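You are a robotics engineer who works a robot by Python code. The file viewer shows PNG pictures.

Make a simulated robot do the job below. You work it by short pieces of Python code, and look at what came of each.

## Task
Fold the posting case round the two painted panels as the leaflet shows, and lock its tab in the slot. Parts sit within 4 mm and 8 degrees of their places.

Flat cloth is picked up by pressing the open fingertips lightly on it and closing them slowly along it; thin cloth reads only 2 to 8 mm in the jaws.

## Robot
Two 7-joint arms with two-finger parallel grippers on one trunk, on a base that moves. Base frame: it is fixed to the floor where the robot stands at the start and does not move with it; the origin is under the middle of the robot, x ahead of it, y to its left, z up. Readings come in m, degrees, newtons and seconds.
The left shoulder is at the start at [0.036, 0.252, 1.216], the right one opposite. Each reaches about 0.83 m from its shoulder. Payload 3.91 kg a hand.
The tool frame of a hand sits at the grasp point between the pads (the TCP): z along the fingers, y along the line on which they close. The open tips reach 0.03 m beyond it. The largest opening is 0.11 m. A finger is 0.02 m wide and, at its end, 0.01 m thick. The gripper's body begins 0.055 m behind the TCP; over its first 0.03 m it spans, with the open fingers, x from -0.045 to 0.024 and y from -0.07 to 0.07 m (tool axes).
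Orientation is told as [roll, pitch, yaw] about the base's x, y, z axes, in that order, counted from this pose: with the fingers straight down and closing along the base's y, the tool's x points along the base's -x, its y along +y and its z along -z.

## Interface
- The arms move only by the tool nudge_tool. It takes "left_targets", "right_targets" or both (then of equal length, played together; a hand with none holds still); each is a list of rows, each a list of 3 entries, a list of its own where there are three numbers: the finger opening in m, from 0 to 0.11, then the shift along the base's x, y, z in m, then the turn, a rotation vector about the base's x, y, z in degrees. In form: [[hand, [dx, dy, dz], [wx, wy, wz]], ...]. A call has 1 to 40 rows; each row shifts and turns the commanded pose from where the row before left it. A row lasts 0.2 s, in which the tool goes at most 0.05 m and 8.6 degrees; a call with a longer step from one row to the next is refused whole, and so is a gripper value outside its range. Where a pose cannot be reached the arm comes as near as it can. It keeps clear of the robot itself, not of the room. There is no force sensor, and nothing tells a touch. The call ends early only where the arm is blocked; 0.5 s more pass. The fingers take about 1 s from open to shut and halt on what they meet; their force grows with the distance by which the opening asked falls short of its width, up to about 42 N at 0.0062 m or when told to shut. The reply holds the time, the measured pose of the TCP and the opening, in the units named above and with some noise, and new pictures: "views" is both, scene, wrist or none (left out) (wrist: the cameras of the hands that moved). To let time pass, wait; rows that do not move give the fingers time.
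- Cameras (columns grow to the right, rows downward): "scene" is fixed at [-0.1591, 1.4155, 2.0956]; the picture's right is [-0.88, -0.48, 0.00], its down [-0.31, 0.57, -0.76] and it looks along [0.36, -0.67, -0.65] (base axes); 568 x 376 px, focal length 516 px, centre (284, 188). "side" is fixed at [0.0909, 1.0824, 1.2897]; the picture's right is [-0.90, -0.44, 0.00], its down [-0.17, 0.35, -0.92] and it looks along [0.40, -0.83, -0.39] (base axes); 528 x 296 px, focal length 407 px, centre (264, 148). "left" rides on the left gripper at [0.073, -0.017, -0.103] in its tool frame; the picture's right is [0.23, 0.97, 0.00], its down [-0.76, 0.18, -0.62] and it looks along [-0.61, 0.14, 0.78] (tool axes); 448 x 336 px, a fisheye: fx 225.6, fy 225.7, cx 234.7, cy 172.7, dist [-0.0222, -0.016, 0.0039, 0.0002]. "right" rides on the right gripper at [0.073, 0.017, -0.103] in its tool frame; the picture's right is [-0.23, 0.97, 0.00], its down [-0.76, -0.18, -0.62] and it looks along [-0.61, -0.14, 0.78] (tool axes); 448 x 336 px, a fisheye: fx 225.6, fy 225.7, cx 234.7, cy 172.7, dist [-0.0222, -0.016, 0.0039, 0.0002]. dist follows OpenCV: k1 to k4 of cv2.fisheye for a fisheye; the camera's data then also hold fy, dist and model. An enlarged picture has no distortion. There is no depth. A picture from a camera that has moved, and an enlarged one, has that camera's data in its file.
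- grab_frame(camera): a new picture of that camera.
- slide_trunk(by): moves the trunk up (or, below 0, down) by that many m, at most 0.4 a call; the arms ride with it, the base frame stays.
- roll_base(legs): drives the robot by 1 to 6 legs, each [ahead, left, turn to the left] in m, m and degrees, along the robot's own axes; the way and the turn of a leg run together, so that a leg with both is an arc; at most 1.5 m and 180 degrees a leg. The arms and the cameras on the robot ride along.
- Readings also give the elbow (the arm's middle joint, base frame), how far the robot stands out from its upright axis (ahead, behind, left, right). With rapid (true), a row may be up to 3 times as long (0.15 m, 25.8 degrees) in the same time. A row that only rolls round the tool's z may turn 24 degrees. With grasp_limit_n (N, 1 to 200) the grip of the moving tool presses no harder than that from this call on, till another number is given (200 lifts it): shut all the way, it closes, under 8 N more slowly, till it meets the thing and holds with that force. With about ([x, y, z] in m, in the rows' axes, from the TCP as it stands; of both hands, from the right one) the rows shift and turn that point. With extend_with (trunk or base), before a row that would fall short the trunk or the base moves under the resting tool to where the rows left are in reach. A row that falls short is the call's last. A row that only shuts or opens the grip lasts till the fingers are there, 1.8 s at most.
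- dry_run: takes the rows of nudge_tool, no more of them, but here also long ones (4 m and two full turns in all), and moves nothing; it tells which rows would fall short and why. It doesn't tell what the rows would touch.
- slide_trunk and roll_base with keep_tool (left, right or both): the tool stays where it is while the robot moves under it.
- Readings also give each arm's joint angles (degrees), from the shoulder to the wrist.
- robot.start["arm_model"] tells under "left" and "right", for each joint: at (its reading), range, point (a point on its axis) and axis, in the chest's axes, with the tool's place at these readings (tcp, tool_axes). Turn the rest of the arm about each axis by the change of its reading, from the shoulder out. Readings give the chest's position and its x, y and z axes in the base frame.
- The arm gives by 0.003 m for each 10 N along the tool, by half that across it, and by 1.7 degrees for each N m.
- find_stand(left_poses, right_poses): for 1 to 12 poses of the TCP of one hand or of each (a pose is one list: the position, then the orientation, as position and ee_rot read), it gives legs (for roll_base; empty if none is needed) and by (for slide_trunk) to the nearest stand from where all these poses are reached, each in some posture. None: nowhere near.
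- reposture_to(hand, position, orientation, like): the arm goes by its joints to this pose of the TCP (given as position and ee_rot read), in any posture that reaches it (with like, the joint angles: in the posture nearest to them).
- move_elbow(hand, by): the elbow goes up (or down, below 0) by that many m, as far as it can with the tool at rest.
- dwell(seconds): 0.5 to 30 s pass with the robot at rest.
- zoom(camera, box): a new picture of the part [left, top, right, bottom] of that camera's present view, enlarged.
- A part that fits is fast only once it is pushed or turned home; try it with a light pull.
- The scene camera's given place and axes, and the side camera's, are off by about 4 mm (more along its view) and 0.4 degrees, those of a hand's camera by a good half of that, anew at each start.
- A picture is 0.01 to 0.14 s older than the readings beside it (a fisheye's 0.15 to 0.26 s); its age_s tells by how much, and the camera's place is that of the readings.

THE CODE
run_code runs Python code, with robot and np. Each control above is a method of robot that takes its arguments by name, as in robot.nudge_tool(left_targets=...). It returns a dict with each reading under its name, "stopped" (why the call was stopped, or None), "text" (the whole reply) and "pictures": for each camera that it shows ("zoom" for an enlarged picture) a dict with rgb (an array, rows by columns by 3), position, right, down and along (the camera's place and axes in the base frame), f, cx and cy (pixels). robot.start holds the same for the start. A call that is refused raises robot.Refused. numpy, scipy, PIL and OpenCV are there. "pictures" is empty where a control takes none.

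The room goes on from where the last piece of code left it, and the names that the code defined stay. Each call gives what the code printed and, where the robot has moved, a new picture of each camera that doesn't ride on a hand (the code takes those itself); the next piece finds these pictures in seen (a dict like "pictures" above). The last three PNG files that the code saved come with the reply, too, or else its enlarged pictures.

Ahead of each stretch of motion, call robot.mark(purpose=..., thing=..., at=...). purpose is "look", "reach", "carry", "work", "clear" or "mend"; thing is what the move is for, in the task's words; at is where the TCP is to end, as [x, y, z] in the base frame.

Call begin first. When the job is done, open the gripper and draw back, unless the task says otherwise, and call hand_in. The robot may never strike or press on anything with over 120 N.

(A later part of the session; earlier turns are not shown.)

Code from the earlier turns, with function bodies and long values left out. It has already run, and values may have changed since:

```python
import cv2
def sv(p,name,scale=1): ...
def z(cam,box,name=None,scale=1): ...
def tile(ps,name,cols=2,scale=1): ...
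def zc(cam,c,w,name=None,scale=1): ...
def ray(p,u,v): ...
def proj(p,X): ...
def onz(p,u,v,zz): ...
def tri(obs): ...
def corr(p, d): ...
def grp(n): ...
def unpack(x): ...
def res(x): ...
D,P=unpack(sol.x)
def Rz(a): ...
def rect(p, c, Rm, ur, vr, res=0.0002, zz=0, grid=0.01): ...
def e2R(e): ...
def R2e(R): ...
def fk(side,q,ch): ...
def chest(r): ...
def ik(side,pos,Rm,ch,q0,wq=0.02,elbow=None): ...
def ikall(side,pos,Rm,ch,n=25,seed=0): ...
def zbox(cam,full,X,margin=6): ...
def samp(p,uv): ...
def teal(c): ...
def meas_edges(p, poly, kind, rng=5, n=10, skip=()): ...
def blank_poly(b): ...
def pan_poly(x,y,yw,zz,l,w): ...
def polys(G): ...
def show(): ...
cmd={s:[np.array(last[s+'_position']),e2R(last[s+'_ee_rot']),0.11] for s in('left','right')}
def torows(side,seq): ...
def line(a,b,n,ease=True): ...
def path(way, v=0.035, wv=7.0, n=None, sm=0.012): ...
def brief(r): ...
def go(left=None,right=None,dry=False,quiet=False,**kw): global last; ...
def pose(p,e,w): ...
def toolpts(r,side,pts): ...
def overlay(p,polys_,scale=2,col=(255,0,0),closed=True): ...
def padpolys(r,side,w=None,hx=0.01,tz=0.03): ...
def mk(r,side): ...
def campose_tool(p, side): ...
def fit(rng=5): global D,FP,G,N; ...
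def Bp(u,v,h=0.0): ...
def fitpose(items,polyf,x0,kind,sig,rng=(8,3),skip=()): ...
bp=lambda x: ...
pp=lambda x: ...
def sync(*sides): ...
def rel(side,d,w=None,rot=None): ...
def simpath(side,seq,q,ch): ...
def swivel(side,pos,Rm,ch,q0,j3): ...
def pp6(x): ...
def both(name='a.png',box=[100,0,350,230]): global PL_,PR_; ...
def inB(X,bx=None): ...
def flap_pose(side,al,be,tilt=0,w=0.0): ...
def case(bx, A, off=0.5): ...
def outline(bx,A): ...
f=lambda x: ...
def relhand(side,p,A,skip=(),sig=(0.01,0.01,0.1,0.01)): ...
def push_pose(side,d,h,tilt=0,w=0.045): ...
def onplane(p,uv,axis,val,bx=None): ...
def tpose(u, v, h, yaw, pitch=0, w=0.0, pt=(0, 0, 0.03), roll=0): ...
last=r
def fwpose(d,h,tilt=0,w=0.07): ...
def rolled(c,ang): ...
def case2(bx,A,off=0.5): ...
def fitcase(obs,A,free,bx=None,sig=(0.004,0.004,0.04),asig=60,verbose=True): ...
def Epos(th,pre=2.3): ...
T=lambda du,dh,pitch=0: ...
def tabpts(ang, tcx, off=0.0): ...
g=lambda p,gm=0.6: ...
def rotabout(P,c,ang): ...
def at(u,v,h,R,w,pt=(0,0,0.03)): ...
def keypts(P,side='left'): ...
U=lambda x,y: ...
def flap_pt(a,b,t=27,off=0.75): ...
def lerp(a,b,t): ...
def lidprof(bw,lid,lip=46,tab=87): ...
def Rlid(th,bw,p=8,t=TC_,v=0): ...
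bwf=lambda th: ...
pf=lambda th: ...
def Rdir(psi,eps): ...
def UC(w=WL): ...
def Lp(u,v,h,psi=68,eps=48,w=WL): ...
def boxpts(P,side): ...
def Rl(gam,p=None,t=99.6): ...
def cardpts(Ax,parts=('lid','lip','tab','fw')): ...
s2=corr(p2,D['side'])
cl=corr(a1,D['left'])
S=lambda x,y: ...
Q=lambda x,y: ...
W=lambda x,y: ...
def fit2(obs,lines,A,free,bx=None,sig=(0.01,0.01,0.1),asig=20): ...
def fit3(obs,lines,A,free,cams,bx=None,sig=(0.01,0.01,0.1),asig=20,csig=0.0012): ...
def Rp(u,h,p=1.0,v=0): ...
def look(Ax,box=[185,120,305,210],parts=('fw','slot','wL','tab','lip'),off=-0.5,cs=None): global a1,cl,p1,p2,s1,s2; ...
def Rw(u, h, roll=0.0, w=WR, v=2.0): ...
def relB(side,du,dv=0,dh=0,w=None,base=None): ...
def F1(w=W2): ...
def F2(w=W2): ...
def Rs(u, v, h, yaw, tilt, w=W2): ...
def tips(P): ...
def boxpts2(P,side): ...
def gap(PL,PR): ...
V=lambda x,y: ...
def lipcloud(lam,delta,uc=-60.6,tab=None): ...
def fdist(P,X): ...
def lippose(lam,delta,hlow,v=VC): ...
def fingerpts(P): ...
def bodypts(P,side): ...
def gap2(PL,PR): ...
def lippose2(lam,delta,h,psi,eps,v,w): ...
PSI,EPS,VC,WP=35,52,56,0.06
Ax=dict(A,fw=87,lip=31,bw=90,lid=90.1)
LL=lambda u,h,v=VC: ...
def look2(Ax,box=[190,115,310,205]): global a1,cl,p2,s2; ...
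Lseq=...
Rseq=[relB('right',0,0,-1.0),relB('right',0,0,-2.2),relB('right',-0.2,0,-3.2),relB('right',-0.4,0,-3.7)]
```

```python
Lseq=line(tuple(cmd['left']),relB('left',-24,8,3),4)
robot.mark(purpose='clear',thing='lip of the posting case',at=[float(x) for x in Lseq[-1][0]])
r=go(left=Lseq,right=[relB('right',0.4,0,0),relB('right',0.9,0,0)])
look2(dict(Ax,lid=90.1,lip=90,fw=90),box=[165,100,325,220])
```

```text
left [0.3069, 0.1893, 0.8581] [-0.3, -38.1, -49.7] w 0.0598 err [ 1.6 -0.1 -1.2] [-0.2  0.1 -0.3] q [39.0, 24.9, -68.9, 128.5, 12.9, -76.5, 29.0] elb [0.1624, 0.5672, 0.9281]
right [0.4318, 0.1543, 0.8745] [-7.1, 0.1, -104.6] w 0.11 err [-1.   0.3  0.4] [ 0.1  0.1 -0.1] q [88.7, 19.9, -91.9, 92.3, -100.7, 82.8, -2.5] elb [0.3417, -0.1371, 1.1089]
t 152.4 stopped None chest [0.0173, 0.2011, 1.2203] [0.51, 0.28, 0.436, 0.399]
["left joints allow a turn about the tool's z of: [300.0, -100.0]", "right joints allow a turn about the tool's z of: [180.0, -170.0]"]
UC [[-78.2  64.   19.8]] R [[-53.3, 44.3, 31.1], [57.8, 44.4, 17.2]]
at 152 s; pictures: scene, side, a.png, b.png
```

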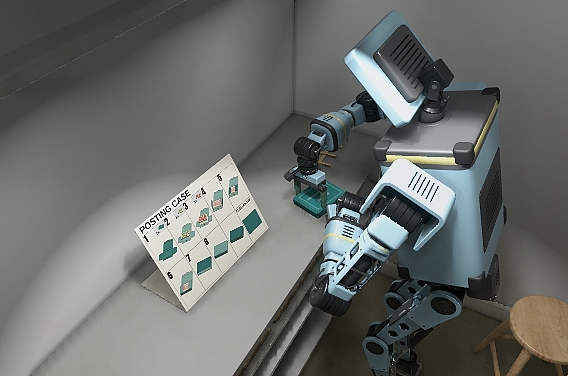

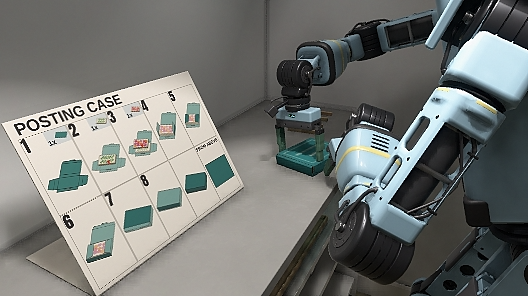

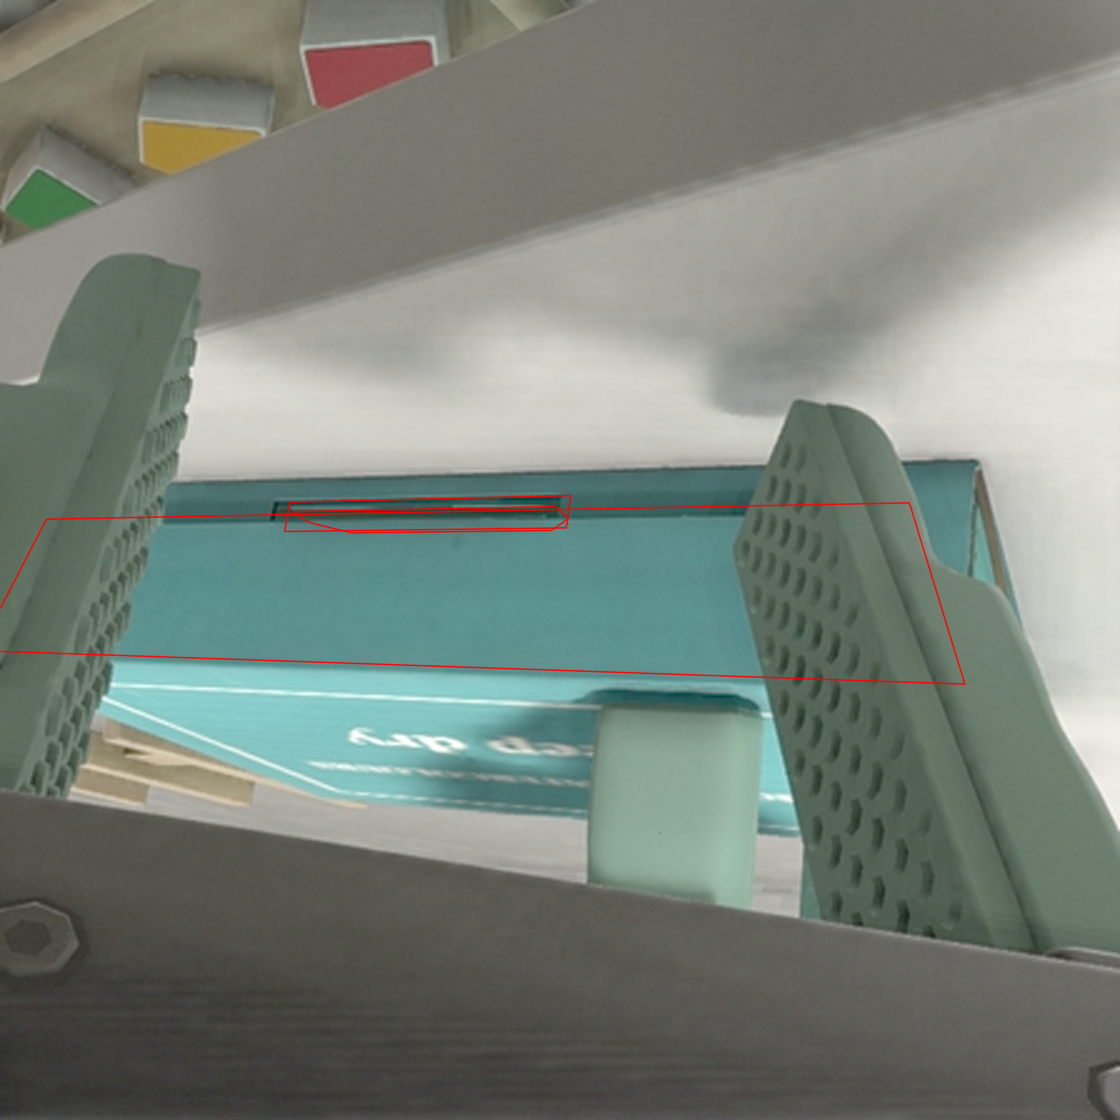

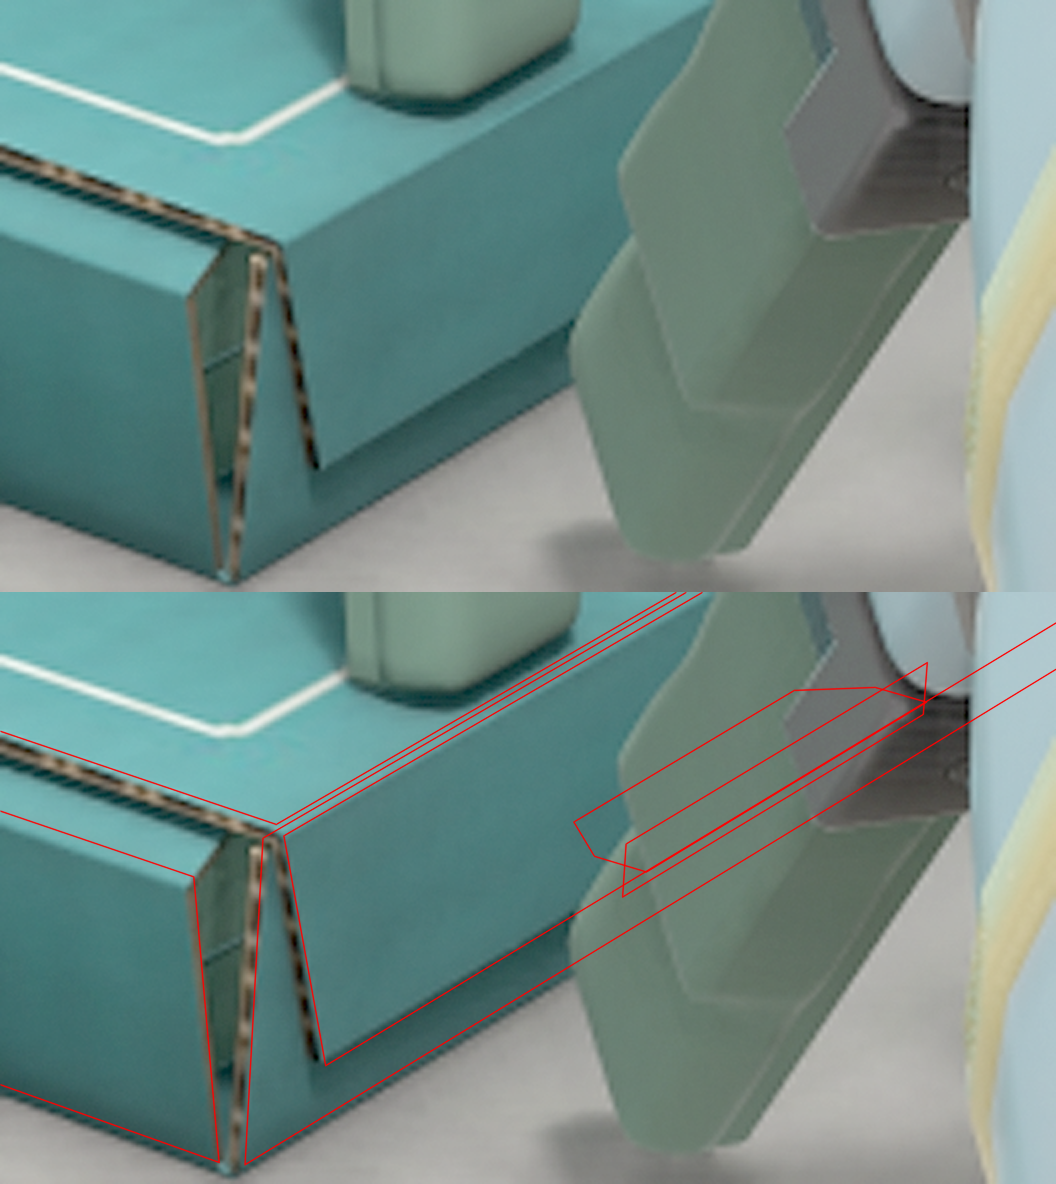

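```python
p2=zc('side',[305,160],70); p1=zc('scene',[320,200],70)
s2b=corr(dict(p2,rgb=g(p2)),D['side']); s1=corr(dict(p1,rgb=g(p1)),D['scene'])
Z=lambda x,y:(x/2,y/2)
obs=[(s2,'lip',2,Z(321,468),-0.5),(s2,'lid',2,Z(280,243),-0.5),(s2,'wL',1,Z(188,299),-0.5),(s2,'fw',3,Z(238,580),-0.5),(s2,'fw',2,Z(266,258),-0.5),
(cl,'fw',3,W(976,461),-0.5),(cl,'slot',3,W(562,494),-0.5),(cl,'slot',0,W(274,503),-0.5)]
lines=[(s2,'lid',3,2,Z(0,146),-0.5),(s2,'wL',0,3,Z(0,502),-0.5),(s2,'fw',0,3,Z(570,385),-0.5),(s2,'lid',1,2,Z(700,2),-0.5),(cl,'fw',0,3,W(170,483),-0.5)]
bx,A1,cs_=fit3(obs,lines,dict(Ax,lid=90.1,lip=90,fw=90),['lip','fw','aL'],[[cl]],sig=(0.002,0.002,0.02))
BX=bx; A=A1
IC=(-0.01,WP/2,0.03)
def Li(u,v,h,psi=PSI,eps=EPS): return at(u,v,h,Rdir(psi,eps),WP,IC)
print(inB(cmd['left'][0]+cmd['left'][1]@np.array(IC)),tips(cmd['right']))
for psi,eps,u in((35,52,-45),(35,46,-45),(45,46,-45),(45,46,-50),(50,45,-47)):
    P=Li(u,78,22,psi,eps); k=keypts(P); print(psi,eps,u,gap2(P,tuple(cmd['right'])),{n:np.round(v[np.argmin(v[:,2])]).tolist() for n,v in k.items()},'other finger',inB(P[0]+P[1]@np.array([-0.01,-WP/2,0.03])).round(1))
c=case2(BX,A,-0.5); tile([overlay(s,[c[k] for k in('wL','lid','lip','bw','fw')],1.5) for s in(s1,s2b)],'b.png',2,1)
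```

```text
[0.4126 0.1141] -15.16 {'lip': (92.2, 2.2), 'fw': (89.2, 1.8), 'aL': (76.1, 2.0)} cam [ 0.9  0.  -0.1] res [-0.4  1.2 -0.4 -0.4 -0.1 -0.1  0.8  0.   0.2 -0.3  0.1  0.1 -0.8  0.8  0.8 -0.8  0.1 -0.4  0.1 -0.3  0. ]
[[-84.5593  54.505   21.1   ]] [[-51.1, 43.2, 30.6], [60.0, 44.5, 17.0]]
35 52 -45 [23, 16, 33] {'tips': [-98.0, 30.0, 10.0], 'body': [-167.0, 41.0, 68.0], 'cam': [-216.0, 110.0, 48.0]} other finger [[-79.4  28.9  22. ]]
35 46 -45 [23, 25, 41] {'tips': [-97.0, 29.0, 8.0], 'body': [-171.0, 44.0, 60.0], 'cam': [-217.0, 111.0, 32.0]} other finger [[-79.4  28.9  22. ]]
45 46 -45 [27, 30, 45] {'tips': [-105.0, 39.0, 8.0], 'body': [-175.0, 66.0, 60.0], 'cam': [-209.0, 140.0, 32.0]} other finger [[-87.4  35.6  22. ]]
45 46 -50 [26, 34, 48] {'tips': [-110.0, 39.0, 8.0], 'body': [-180.0, 66.0, 60.0], 'cam': [-214.0, 140.0, 32.0]} other finger [[-92.4  35.6  22. ]]
50 45 -47 [26, 36, 50] {'tips': [-110.0, 44.0, 8.0], 'body': [-178.0, 78.0, 58.0], 'cam': [-205.0, 154.0, 29.0]} other finger [[-93.   39.4  22. ]]
at 152 s; pictures: b.png
```

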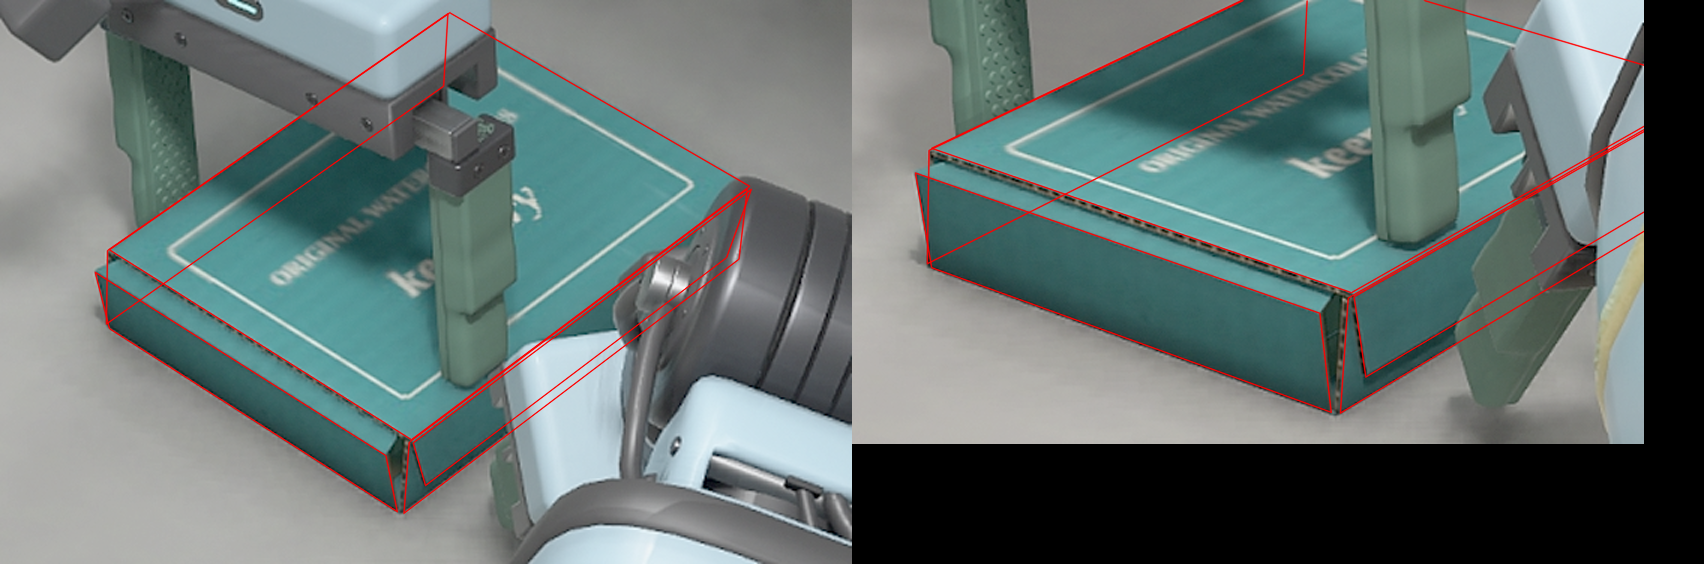

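```python
way=[tuple(cmd['left']),Li(-81,78,22.5,37,50.5),Li(-69,93,23,39,49),Li(-48,93,23,40,48),Li(-44,87,23,40,48)]
Lseq=path(way,v=0.016)+line(way[-1],Li(-44,77.0,23,40,48),4)
Rc=tuple(cmd['right']); Rseq=[relB('right',0,0,-0.5),relB('right',0,0,-1.0)]
print(len(Lseq),[gap2(P,Rseq[-1]) for P in Lseq[::2]])
r=go(left=Lseq,right=Rseq,dry=True)
if 'every row' in r['text']:
    robot.mark(purpose='work',thing='left side wall of the posting case',at=[float(x) for x in Lseq[-1][0]])
    r=go(left=Lseq,right=Rseq)
    p2=zc('side',[305,160],70); p1=zc('scene',[320,200],70); PR_=z('right',[90,90,350,230]); PL_=z('left',[140,100,400,240])
    c=case2(BX,dict(A,aL=90,bL=90,lip=90),-0.5)
    tile([overlay(corr(dict(p,rgb=g(p)),D[k]),[c[q] for q in('wL','lid','lip','fw')],1.5) for p,k in((p1,'scene'),(p2,'side'),(PR_,'right'),(PL_,'left'))],'a.png',2,1)
    print(inB(toolpts(last,'left',[IC])))
```

```text
10 [[27, 40, 57], [38, 49, 65], [30, 37, 53], [25, 28, 44], [25, 25, 41]]
dry 10 every row is in reach
left [0.3523, 0.207, 0.8598] [0.5, -42.1, -55.2] w 0.0601 err [2.4 1.7 0.5] [ 0.1 -0.4  0.3] q [43.4, 30.4, -66.3, 124.1, 22.2, -64.3, 21.6] elb [0.1805, 0.5952, 0.9502]
right [0.4322, 0.1543, 0.8728] [-7.3, 0.0, -104.4] w 0.11 err [-0.6  0.3 -0.3] [0.1 0.3 0.1] q [88.4, 19.8, -92.0, 91.8, -100.6, 82.7, -3.0] elb [0.3419, -0.1344, 1.1105]
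t 154.7 stopped None chest [0.0166, 0.2012, 1.2224] [0.51, 0.28, 0.469, 0.398]
["left joints allow a turn about the tool's z of: [290.0, -130.0]", "right joints allow a turn about the tool's z of: [180.0, -170.0]"]
[[-42.0757  79.5184  23.7401]]
at 155 s; pictures: scene, side, a.png
```

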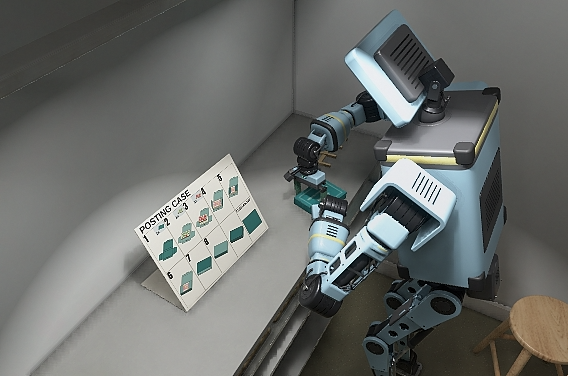

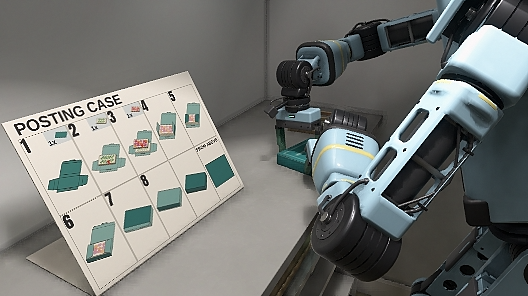

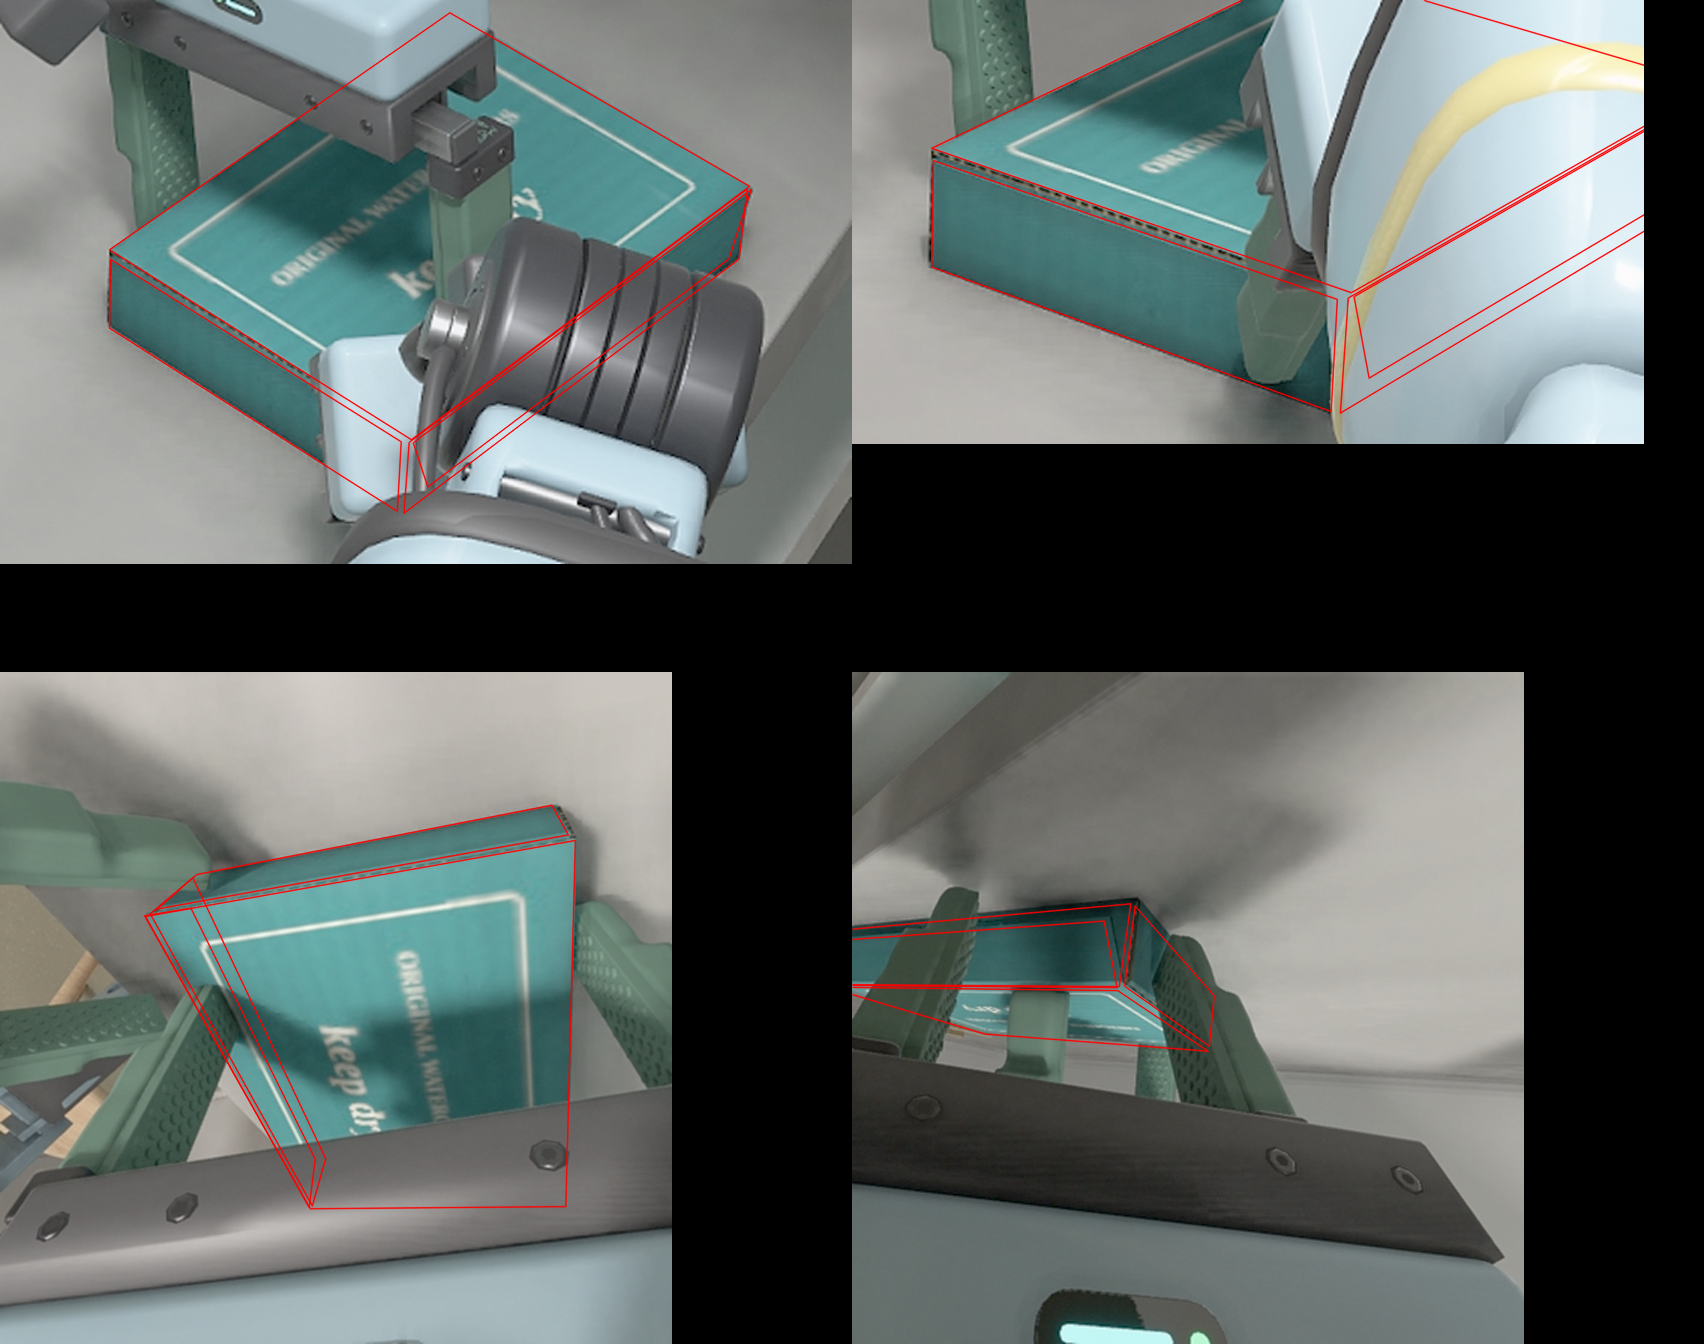

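```python
Lway=[tuple(cmd['left']),relB('left',-4,9,2),relB('left',-22,26,22,0.075),relB('left',-42,42,55,0.09)]
Rway=[tuple(cmd['right']),relB('right',2.5,0,3),relB('right',5,-2,20),relB('right',6,-12,60)]
Lseq=path(Lway,n=6); Rseq=[relB('right',1.2,0,1.5),relB('right',2.8,0,5)]+path([relB('right',2.8,0,5)]+Rway[2:],n=4)
robot.mark(purpose='clear',thing='posting case',at=[float(x) for x in Rseq[-1][0]])
r=go(left=Lseq,right=Rseq)
p2=zc('side',[305,160],70); p1=zc('scene',[320,200],70); PR_=z('right',[110,60,350,230]); PL_=z('left',[110,20,330,190])
tile([g(p1),g(p2),g(PR_,0.7),g(PL_,0.6)],'a.png',2,1.5)
```

```text
left [0.3225, 0.254, 0.9142] [0.2, -42.1, -55.2] w 0.0894 err [ 2.1 -2.8 -0.1] [ 0.  -0.2  0.1] q [44.1, 40.6, -63.0, 138.8, 27.5, -69.0, 24.4] elb [0.1679, 0.6513, 0.9828]
right [0.4354, 0.1408, 0.9323] [-7.1, 0.1, -104.5] w 0.11 err [-0.1 -0.1 -0.8] [ 0.1  0.1 -0. ] q [93.2, 22.8, -88.6, 96.9, -96.1, 87.6, -1.5] elb [0.3432, -0.1511, 1.1389]
t 156.5 stopped None chest [0.0167, 0.2009, 1.2226] [0.513, 0.28, 0.523, 0.414]
["left joints allow a turn about the tool's z of: [280.0, -170.0]", "right joints allow a turn about the tool's z of: [170.0, -170.0]"]
at 156 s; pictures: scene, side, a.png
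```

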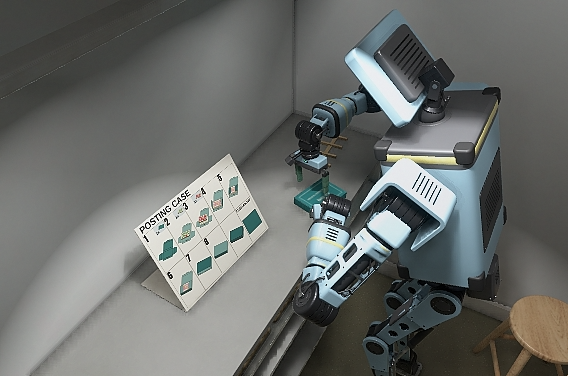

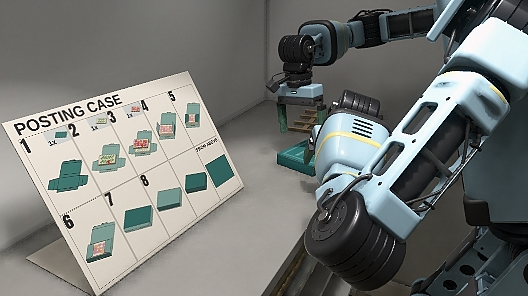

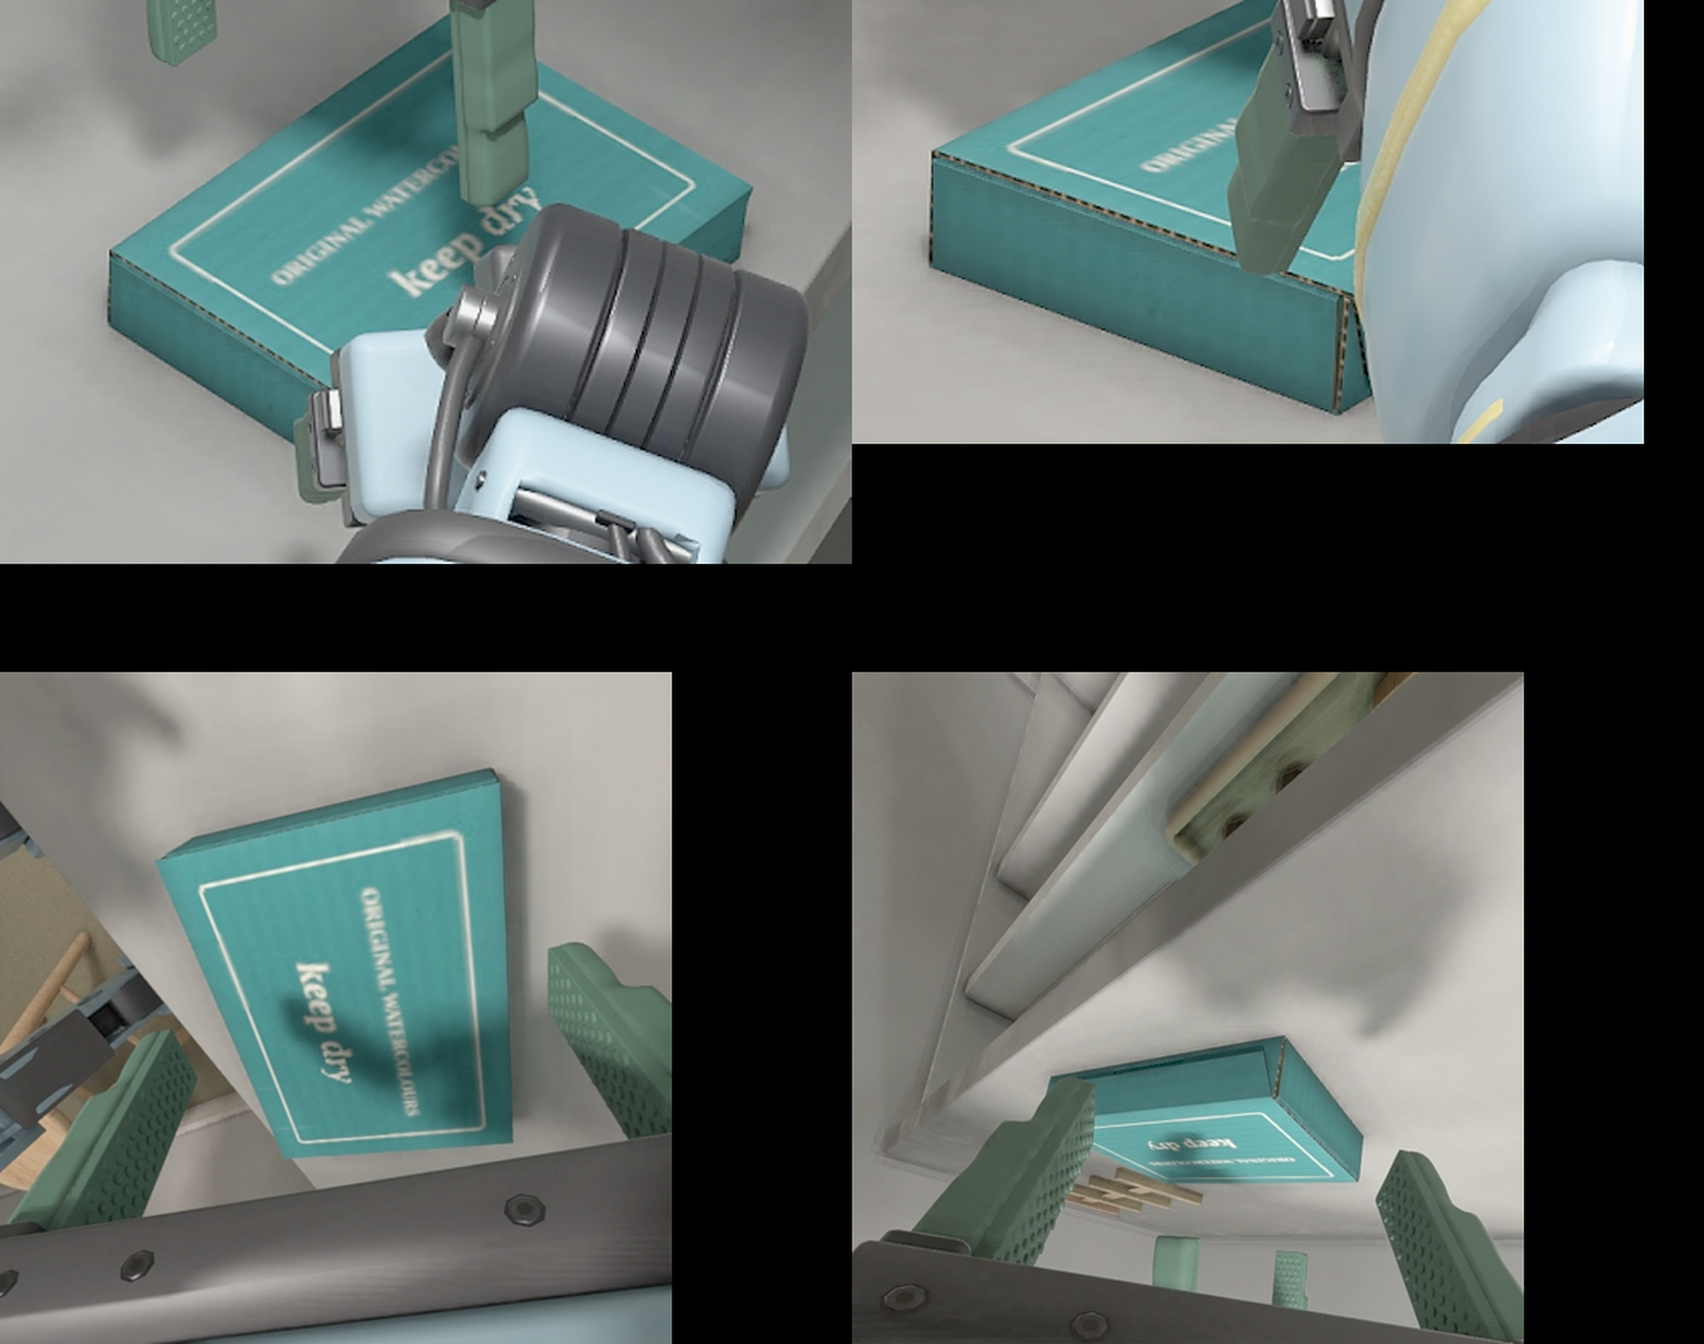

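```python
pL_=cmd['left'][0]+np.array([0.035,0.075,0.05]); 
Lend=(pL_,Rdir(48,56),0.10)
Lseq=path([tuple(cmd['left']),Lend],n=5); Rseq=path([tuple(cmd['right']),rel('right',[0.0,-0.05,0.085])],n=5)
k=keypts(Lend); print({n:np.round(v[np.argmin(v[:,2])]).tolist() for n,v in k.items()}, np.round(boxpts(Lend,'left').max(0),3))
r=go(left=Lseq,right=Rseq,dry=True)
if 'every row' in r['text']:
    robot.mark(purpose='clear',thing='posting case',at=[float(x) for x in Rseq[-1][0]])
    r=go(left=Lseq,right=Rseq)
    p2=zc('side',[310,158],80); p1=zc('scene',[320,200],70); PR_=z('right',[130,60,320,200]); PL_=robot.grab_frame(camera='left')['pictures']['left']
    tile([g(p1),g(p2),g(PR_,0.7),g(PL_,0.7)],'a.png',2,1.5)
```

```text
{'tips': [-151.0, 149.0, 113.0], 'body': [-198.0, 186.0, 176.0], 'cam': [-231.0, 264.0, 162.0]} [0.424 0.505 1.188]
dry 5 every row is in reach
left [0.3574, 0.3298, 0.9635] [0.1, -33.9, -63.5] w 0.1028 err [ 2.  -2.  -0.8] [ 0.1 -0.  -0.3] q [57.3, 52.8, -55.6, 137.2, 59.4, -70.8, 9.1] elb [0.1921, 0.7026, 1.0574]
right [0.4335, 0.0907, 1.0178] [-7.1, 0.1, -104.5] w 0.11 err [-2.  -0.2 -0.3] [ 0.1  0.1 -0. ] q [100.0, 31.3, -82.9, 104.1, -87.9, 95.1, -2.7] elb [0.3319, -0.1977, 1.1806]
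t 158.3 stopped None chest [0.0166, 0.2009, 1.2226] [0.512, 0.28, 0.577, 0.464]
["left joints allow a turn about the tool's z of: [190.0, -200.0]", "right joints allow a turn about the tool's z of: [170.0, -170.0]"]
at 158 s; pictures: scene, side, a.png
```

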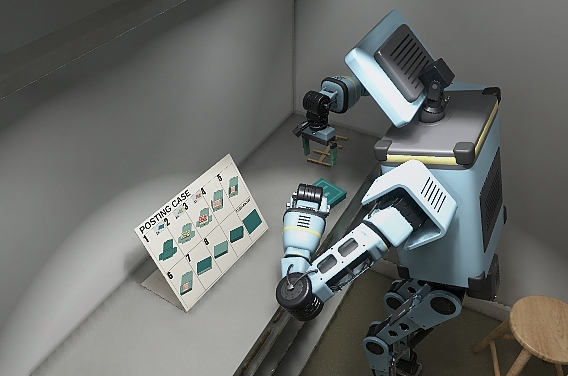

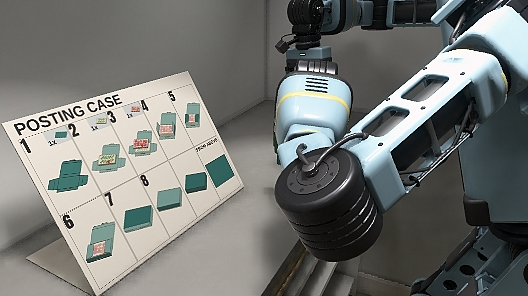

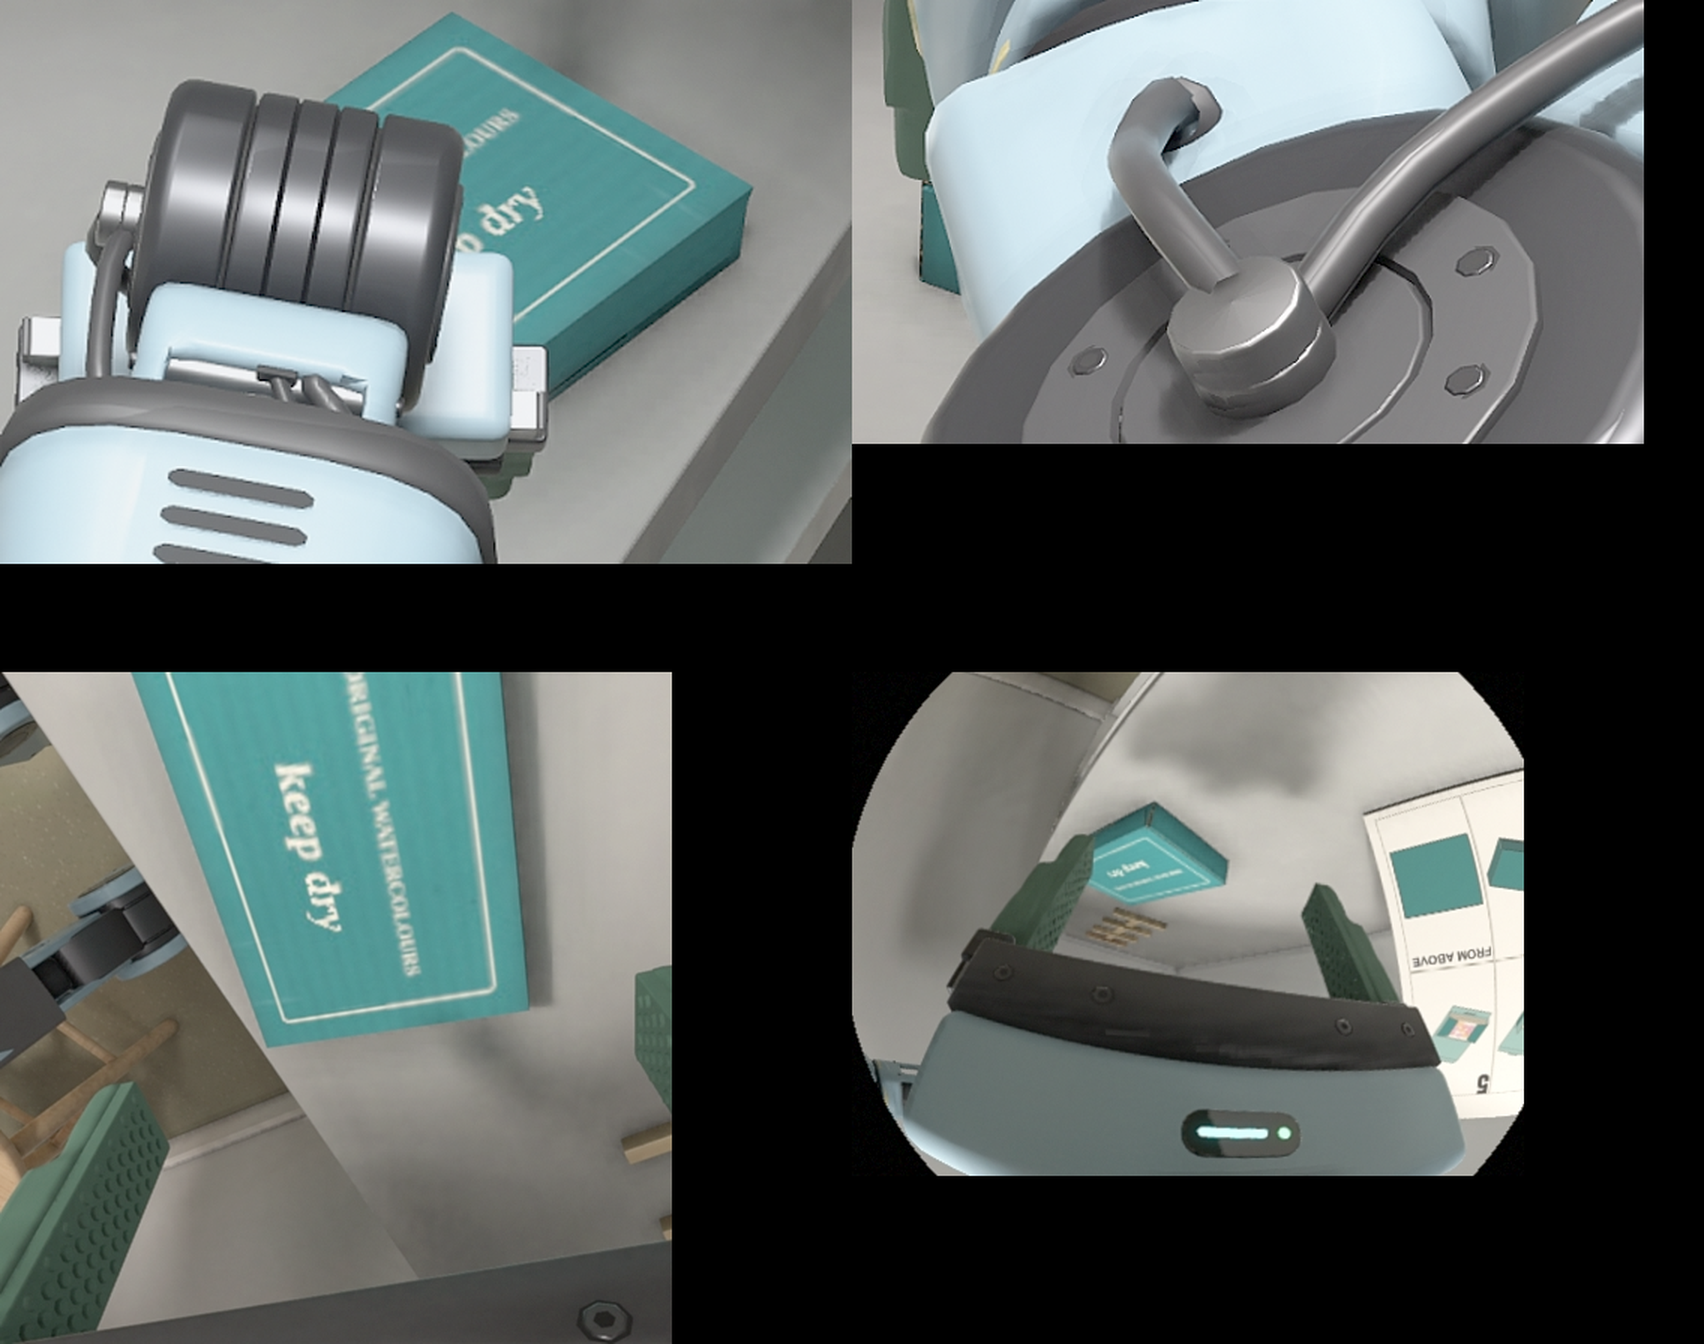

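```python
a=z('left',[150,75,260,160]); b=zc('scene',[335,200],28); cpic=zc('side',[185,185],120); d_=z('right',[130,20,330,170])
c=case2(BX,dict(A,aL=90,bL=90,lip=90,fw=90,lid=90,bw=90),-0.5)
tile([overlay(corr(dict(a,rgb=g(a,0.6)),D['left']),[c['lip'],c['slot']],1.5),cv2.resize(g(b,0.55),None,fx=1.5,fy=1.5,interpolation=cv2.INTER_CUBIC),cv2.resize(cpic['rgb'],None,fx=1.5,fy=1.5,interpolation=cv2.INTER_CUBIC),cv2.resize(g(d_,0.7),None,fx=1.5,fy=1.5,interpolation=cv2.INTER_CUBIC)],'a.png',2,1)
```

```text
at 158 s; pictures: a.png
```

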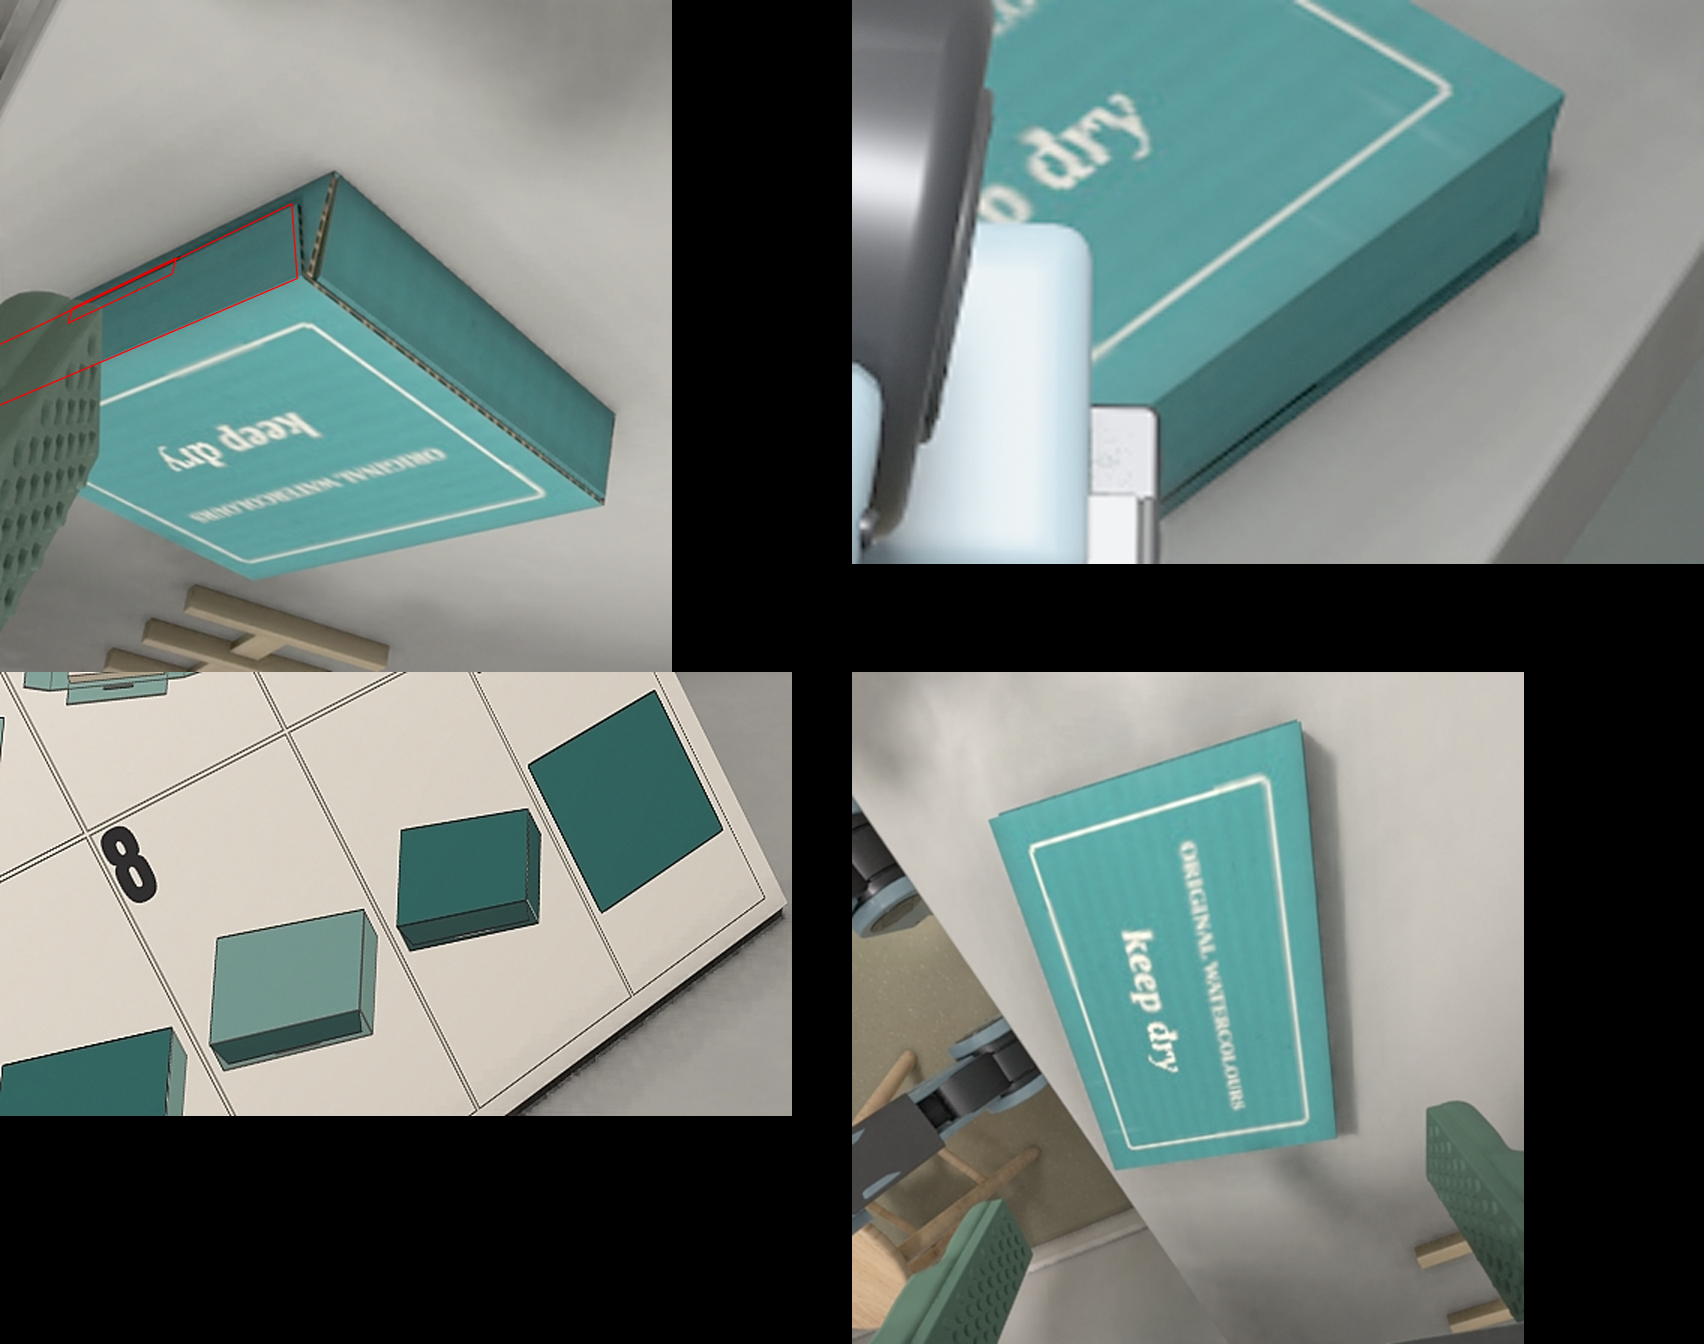

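Request:
hand_in()

```text
Handed in.
```

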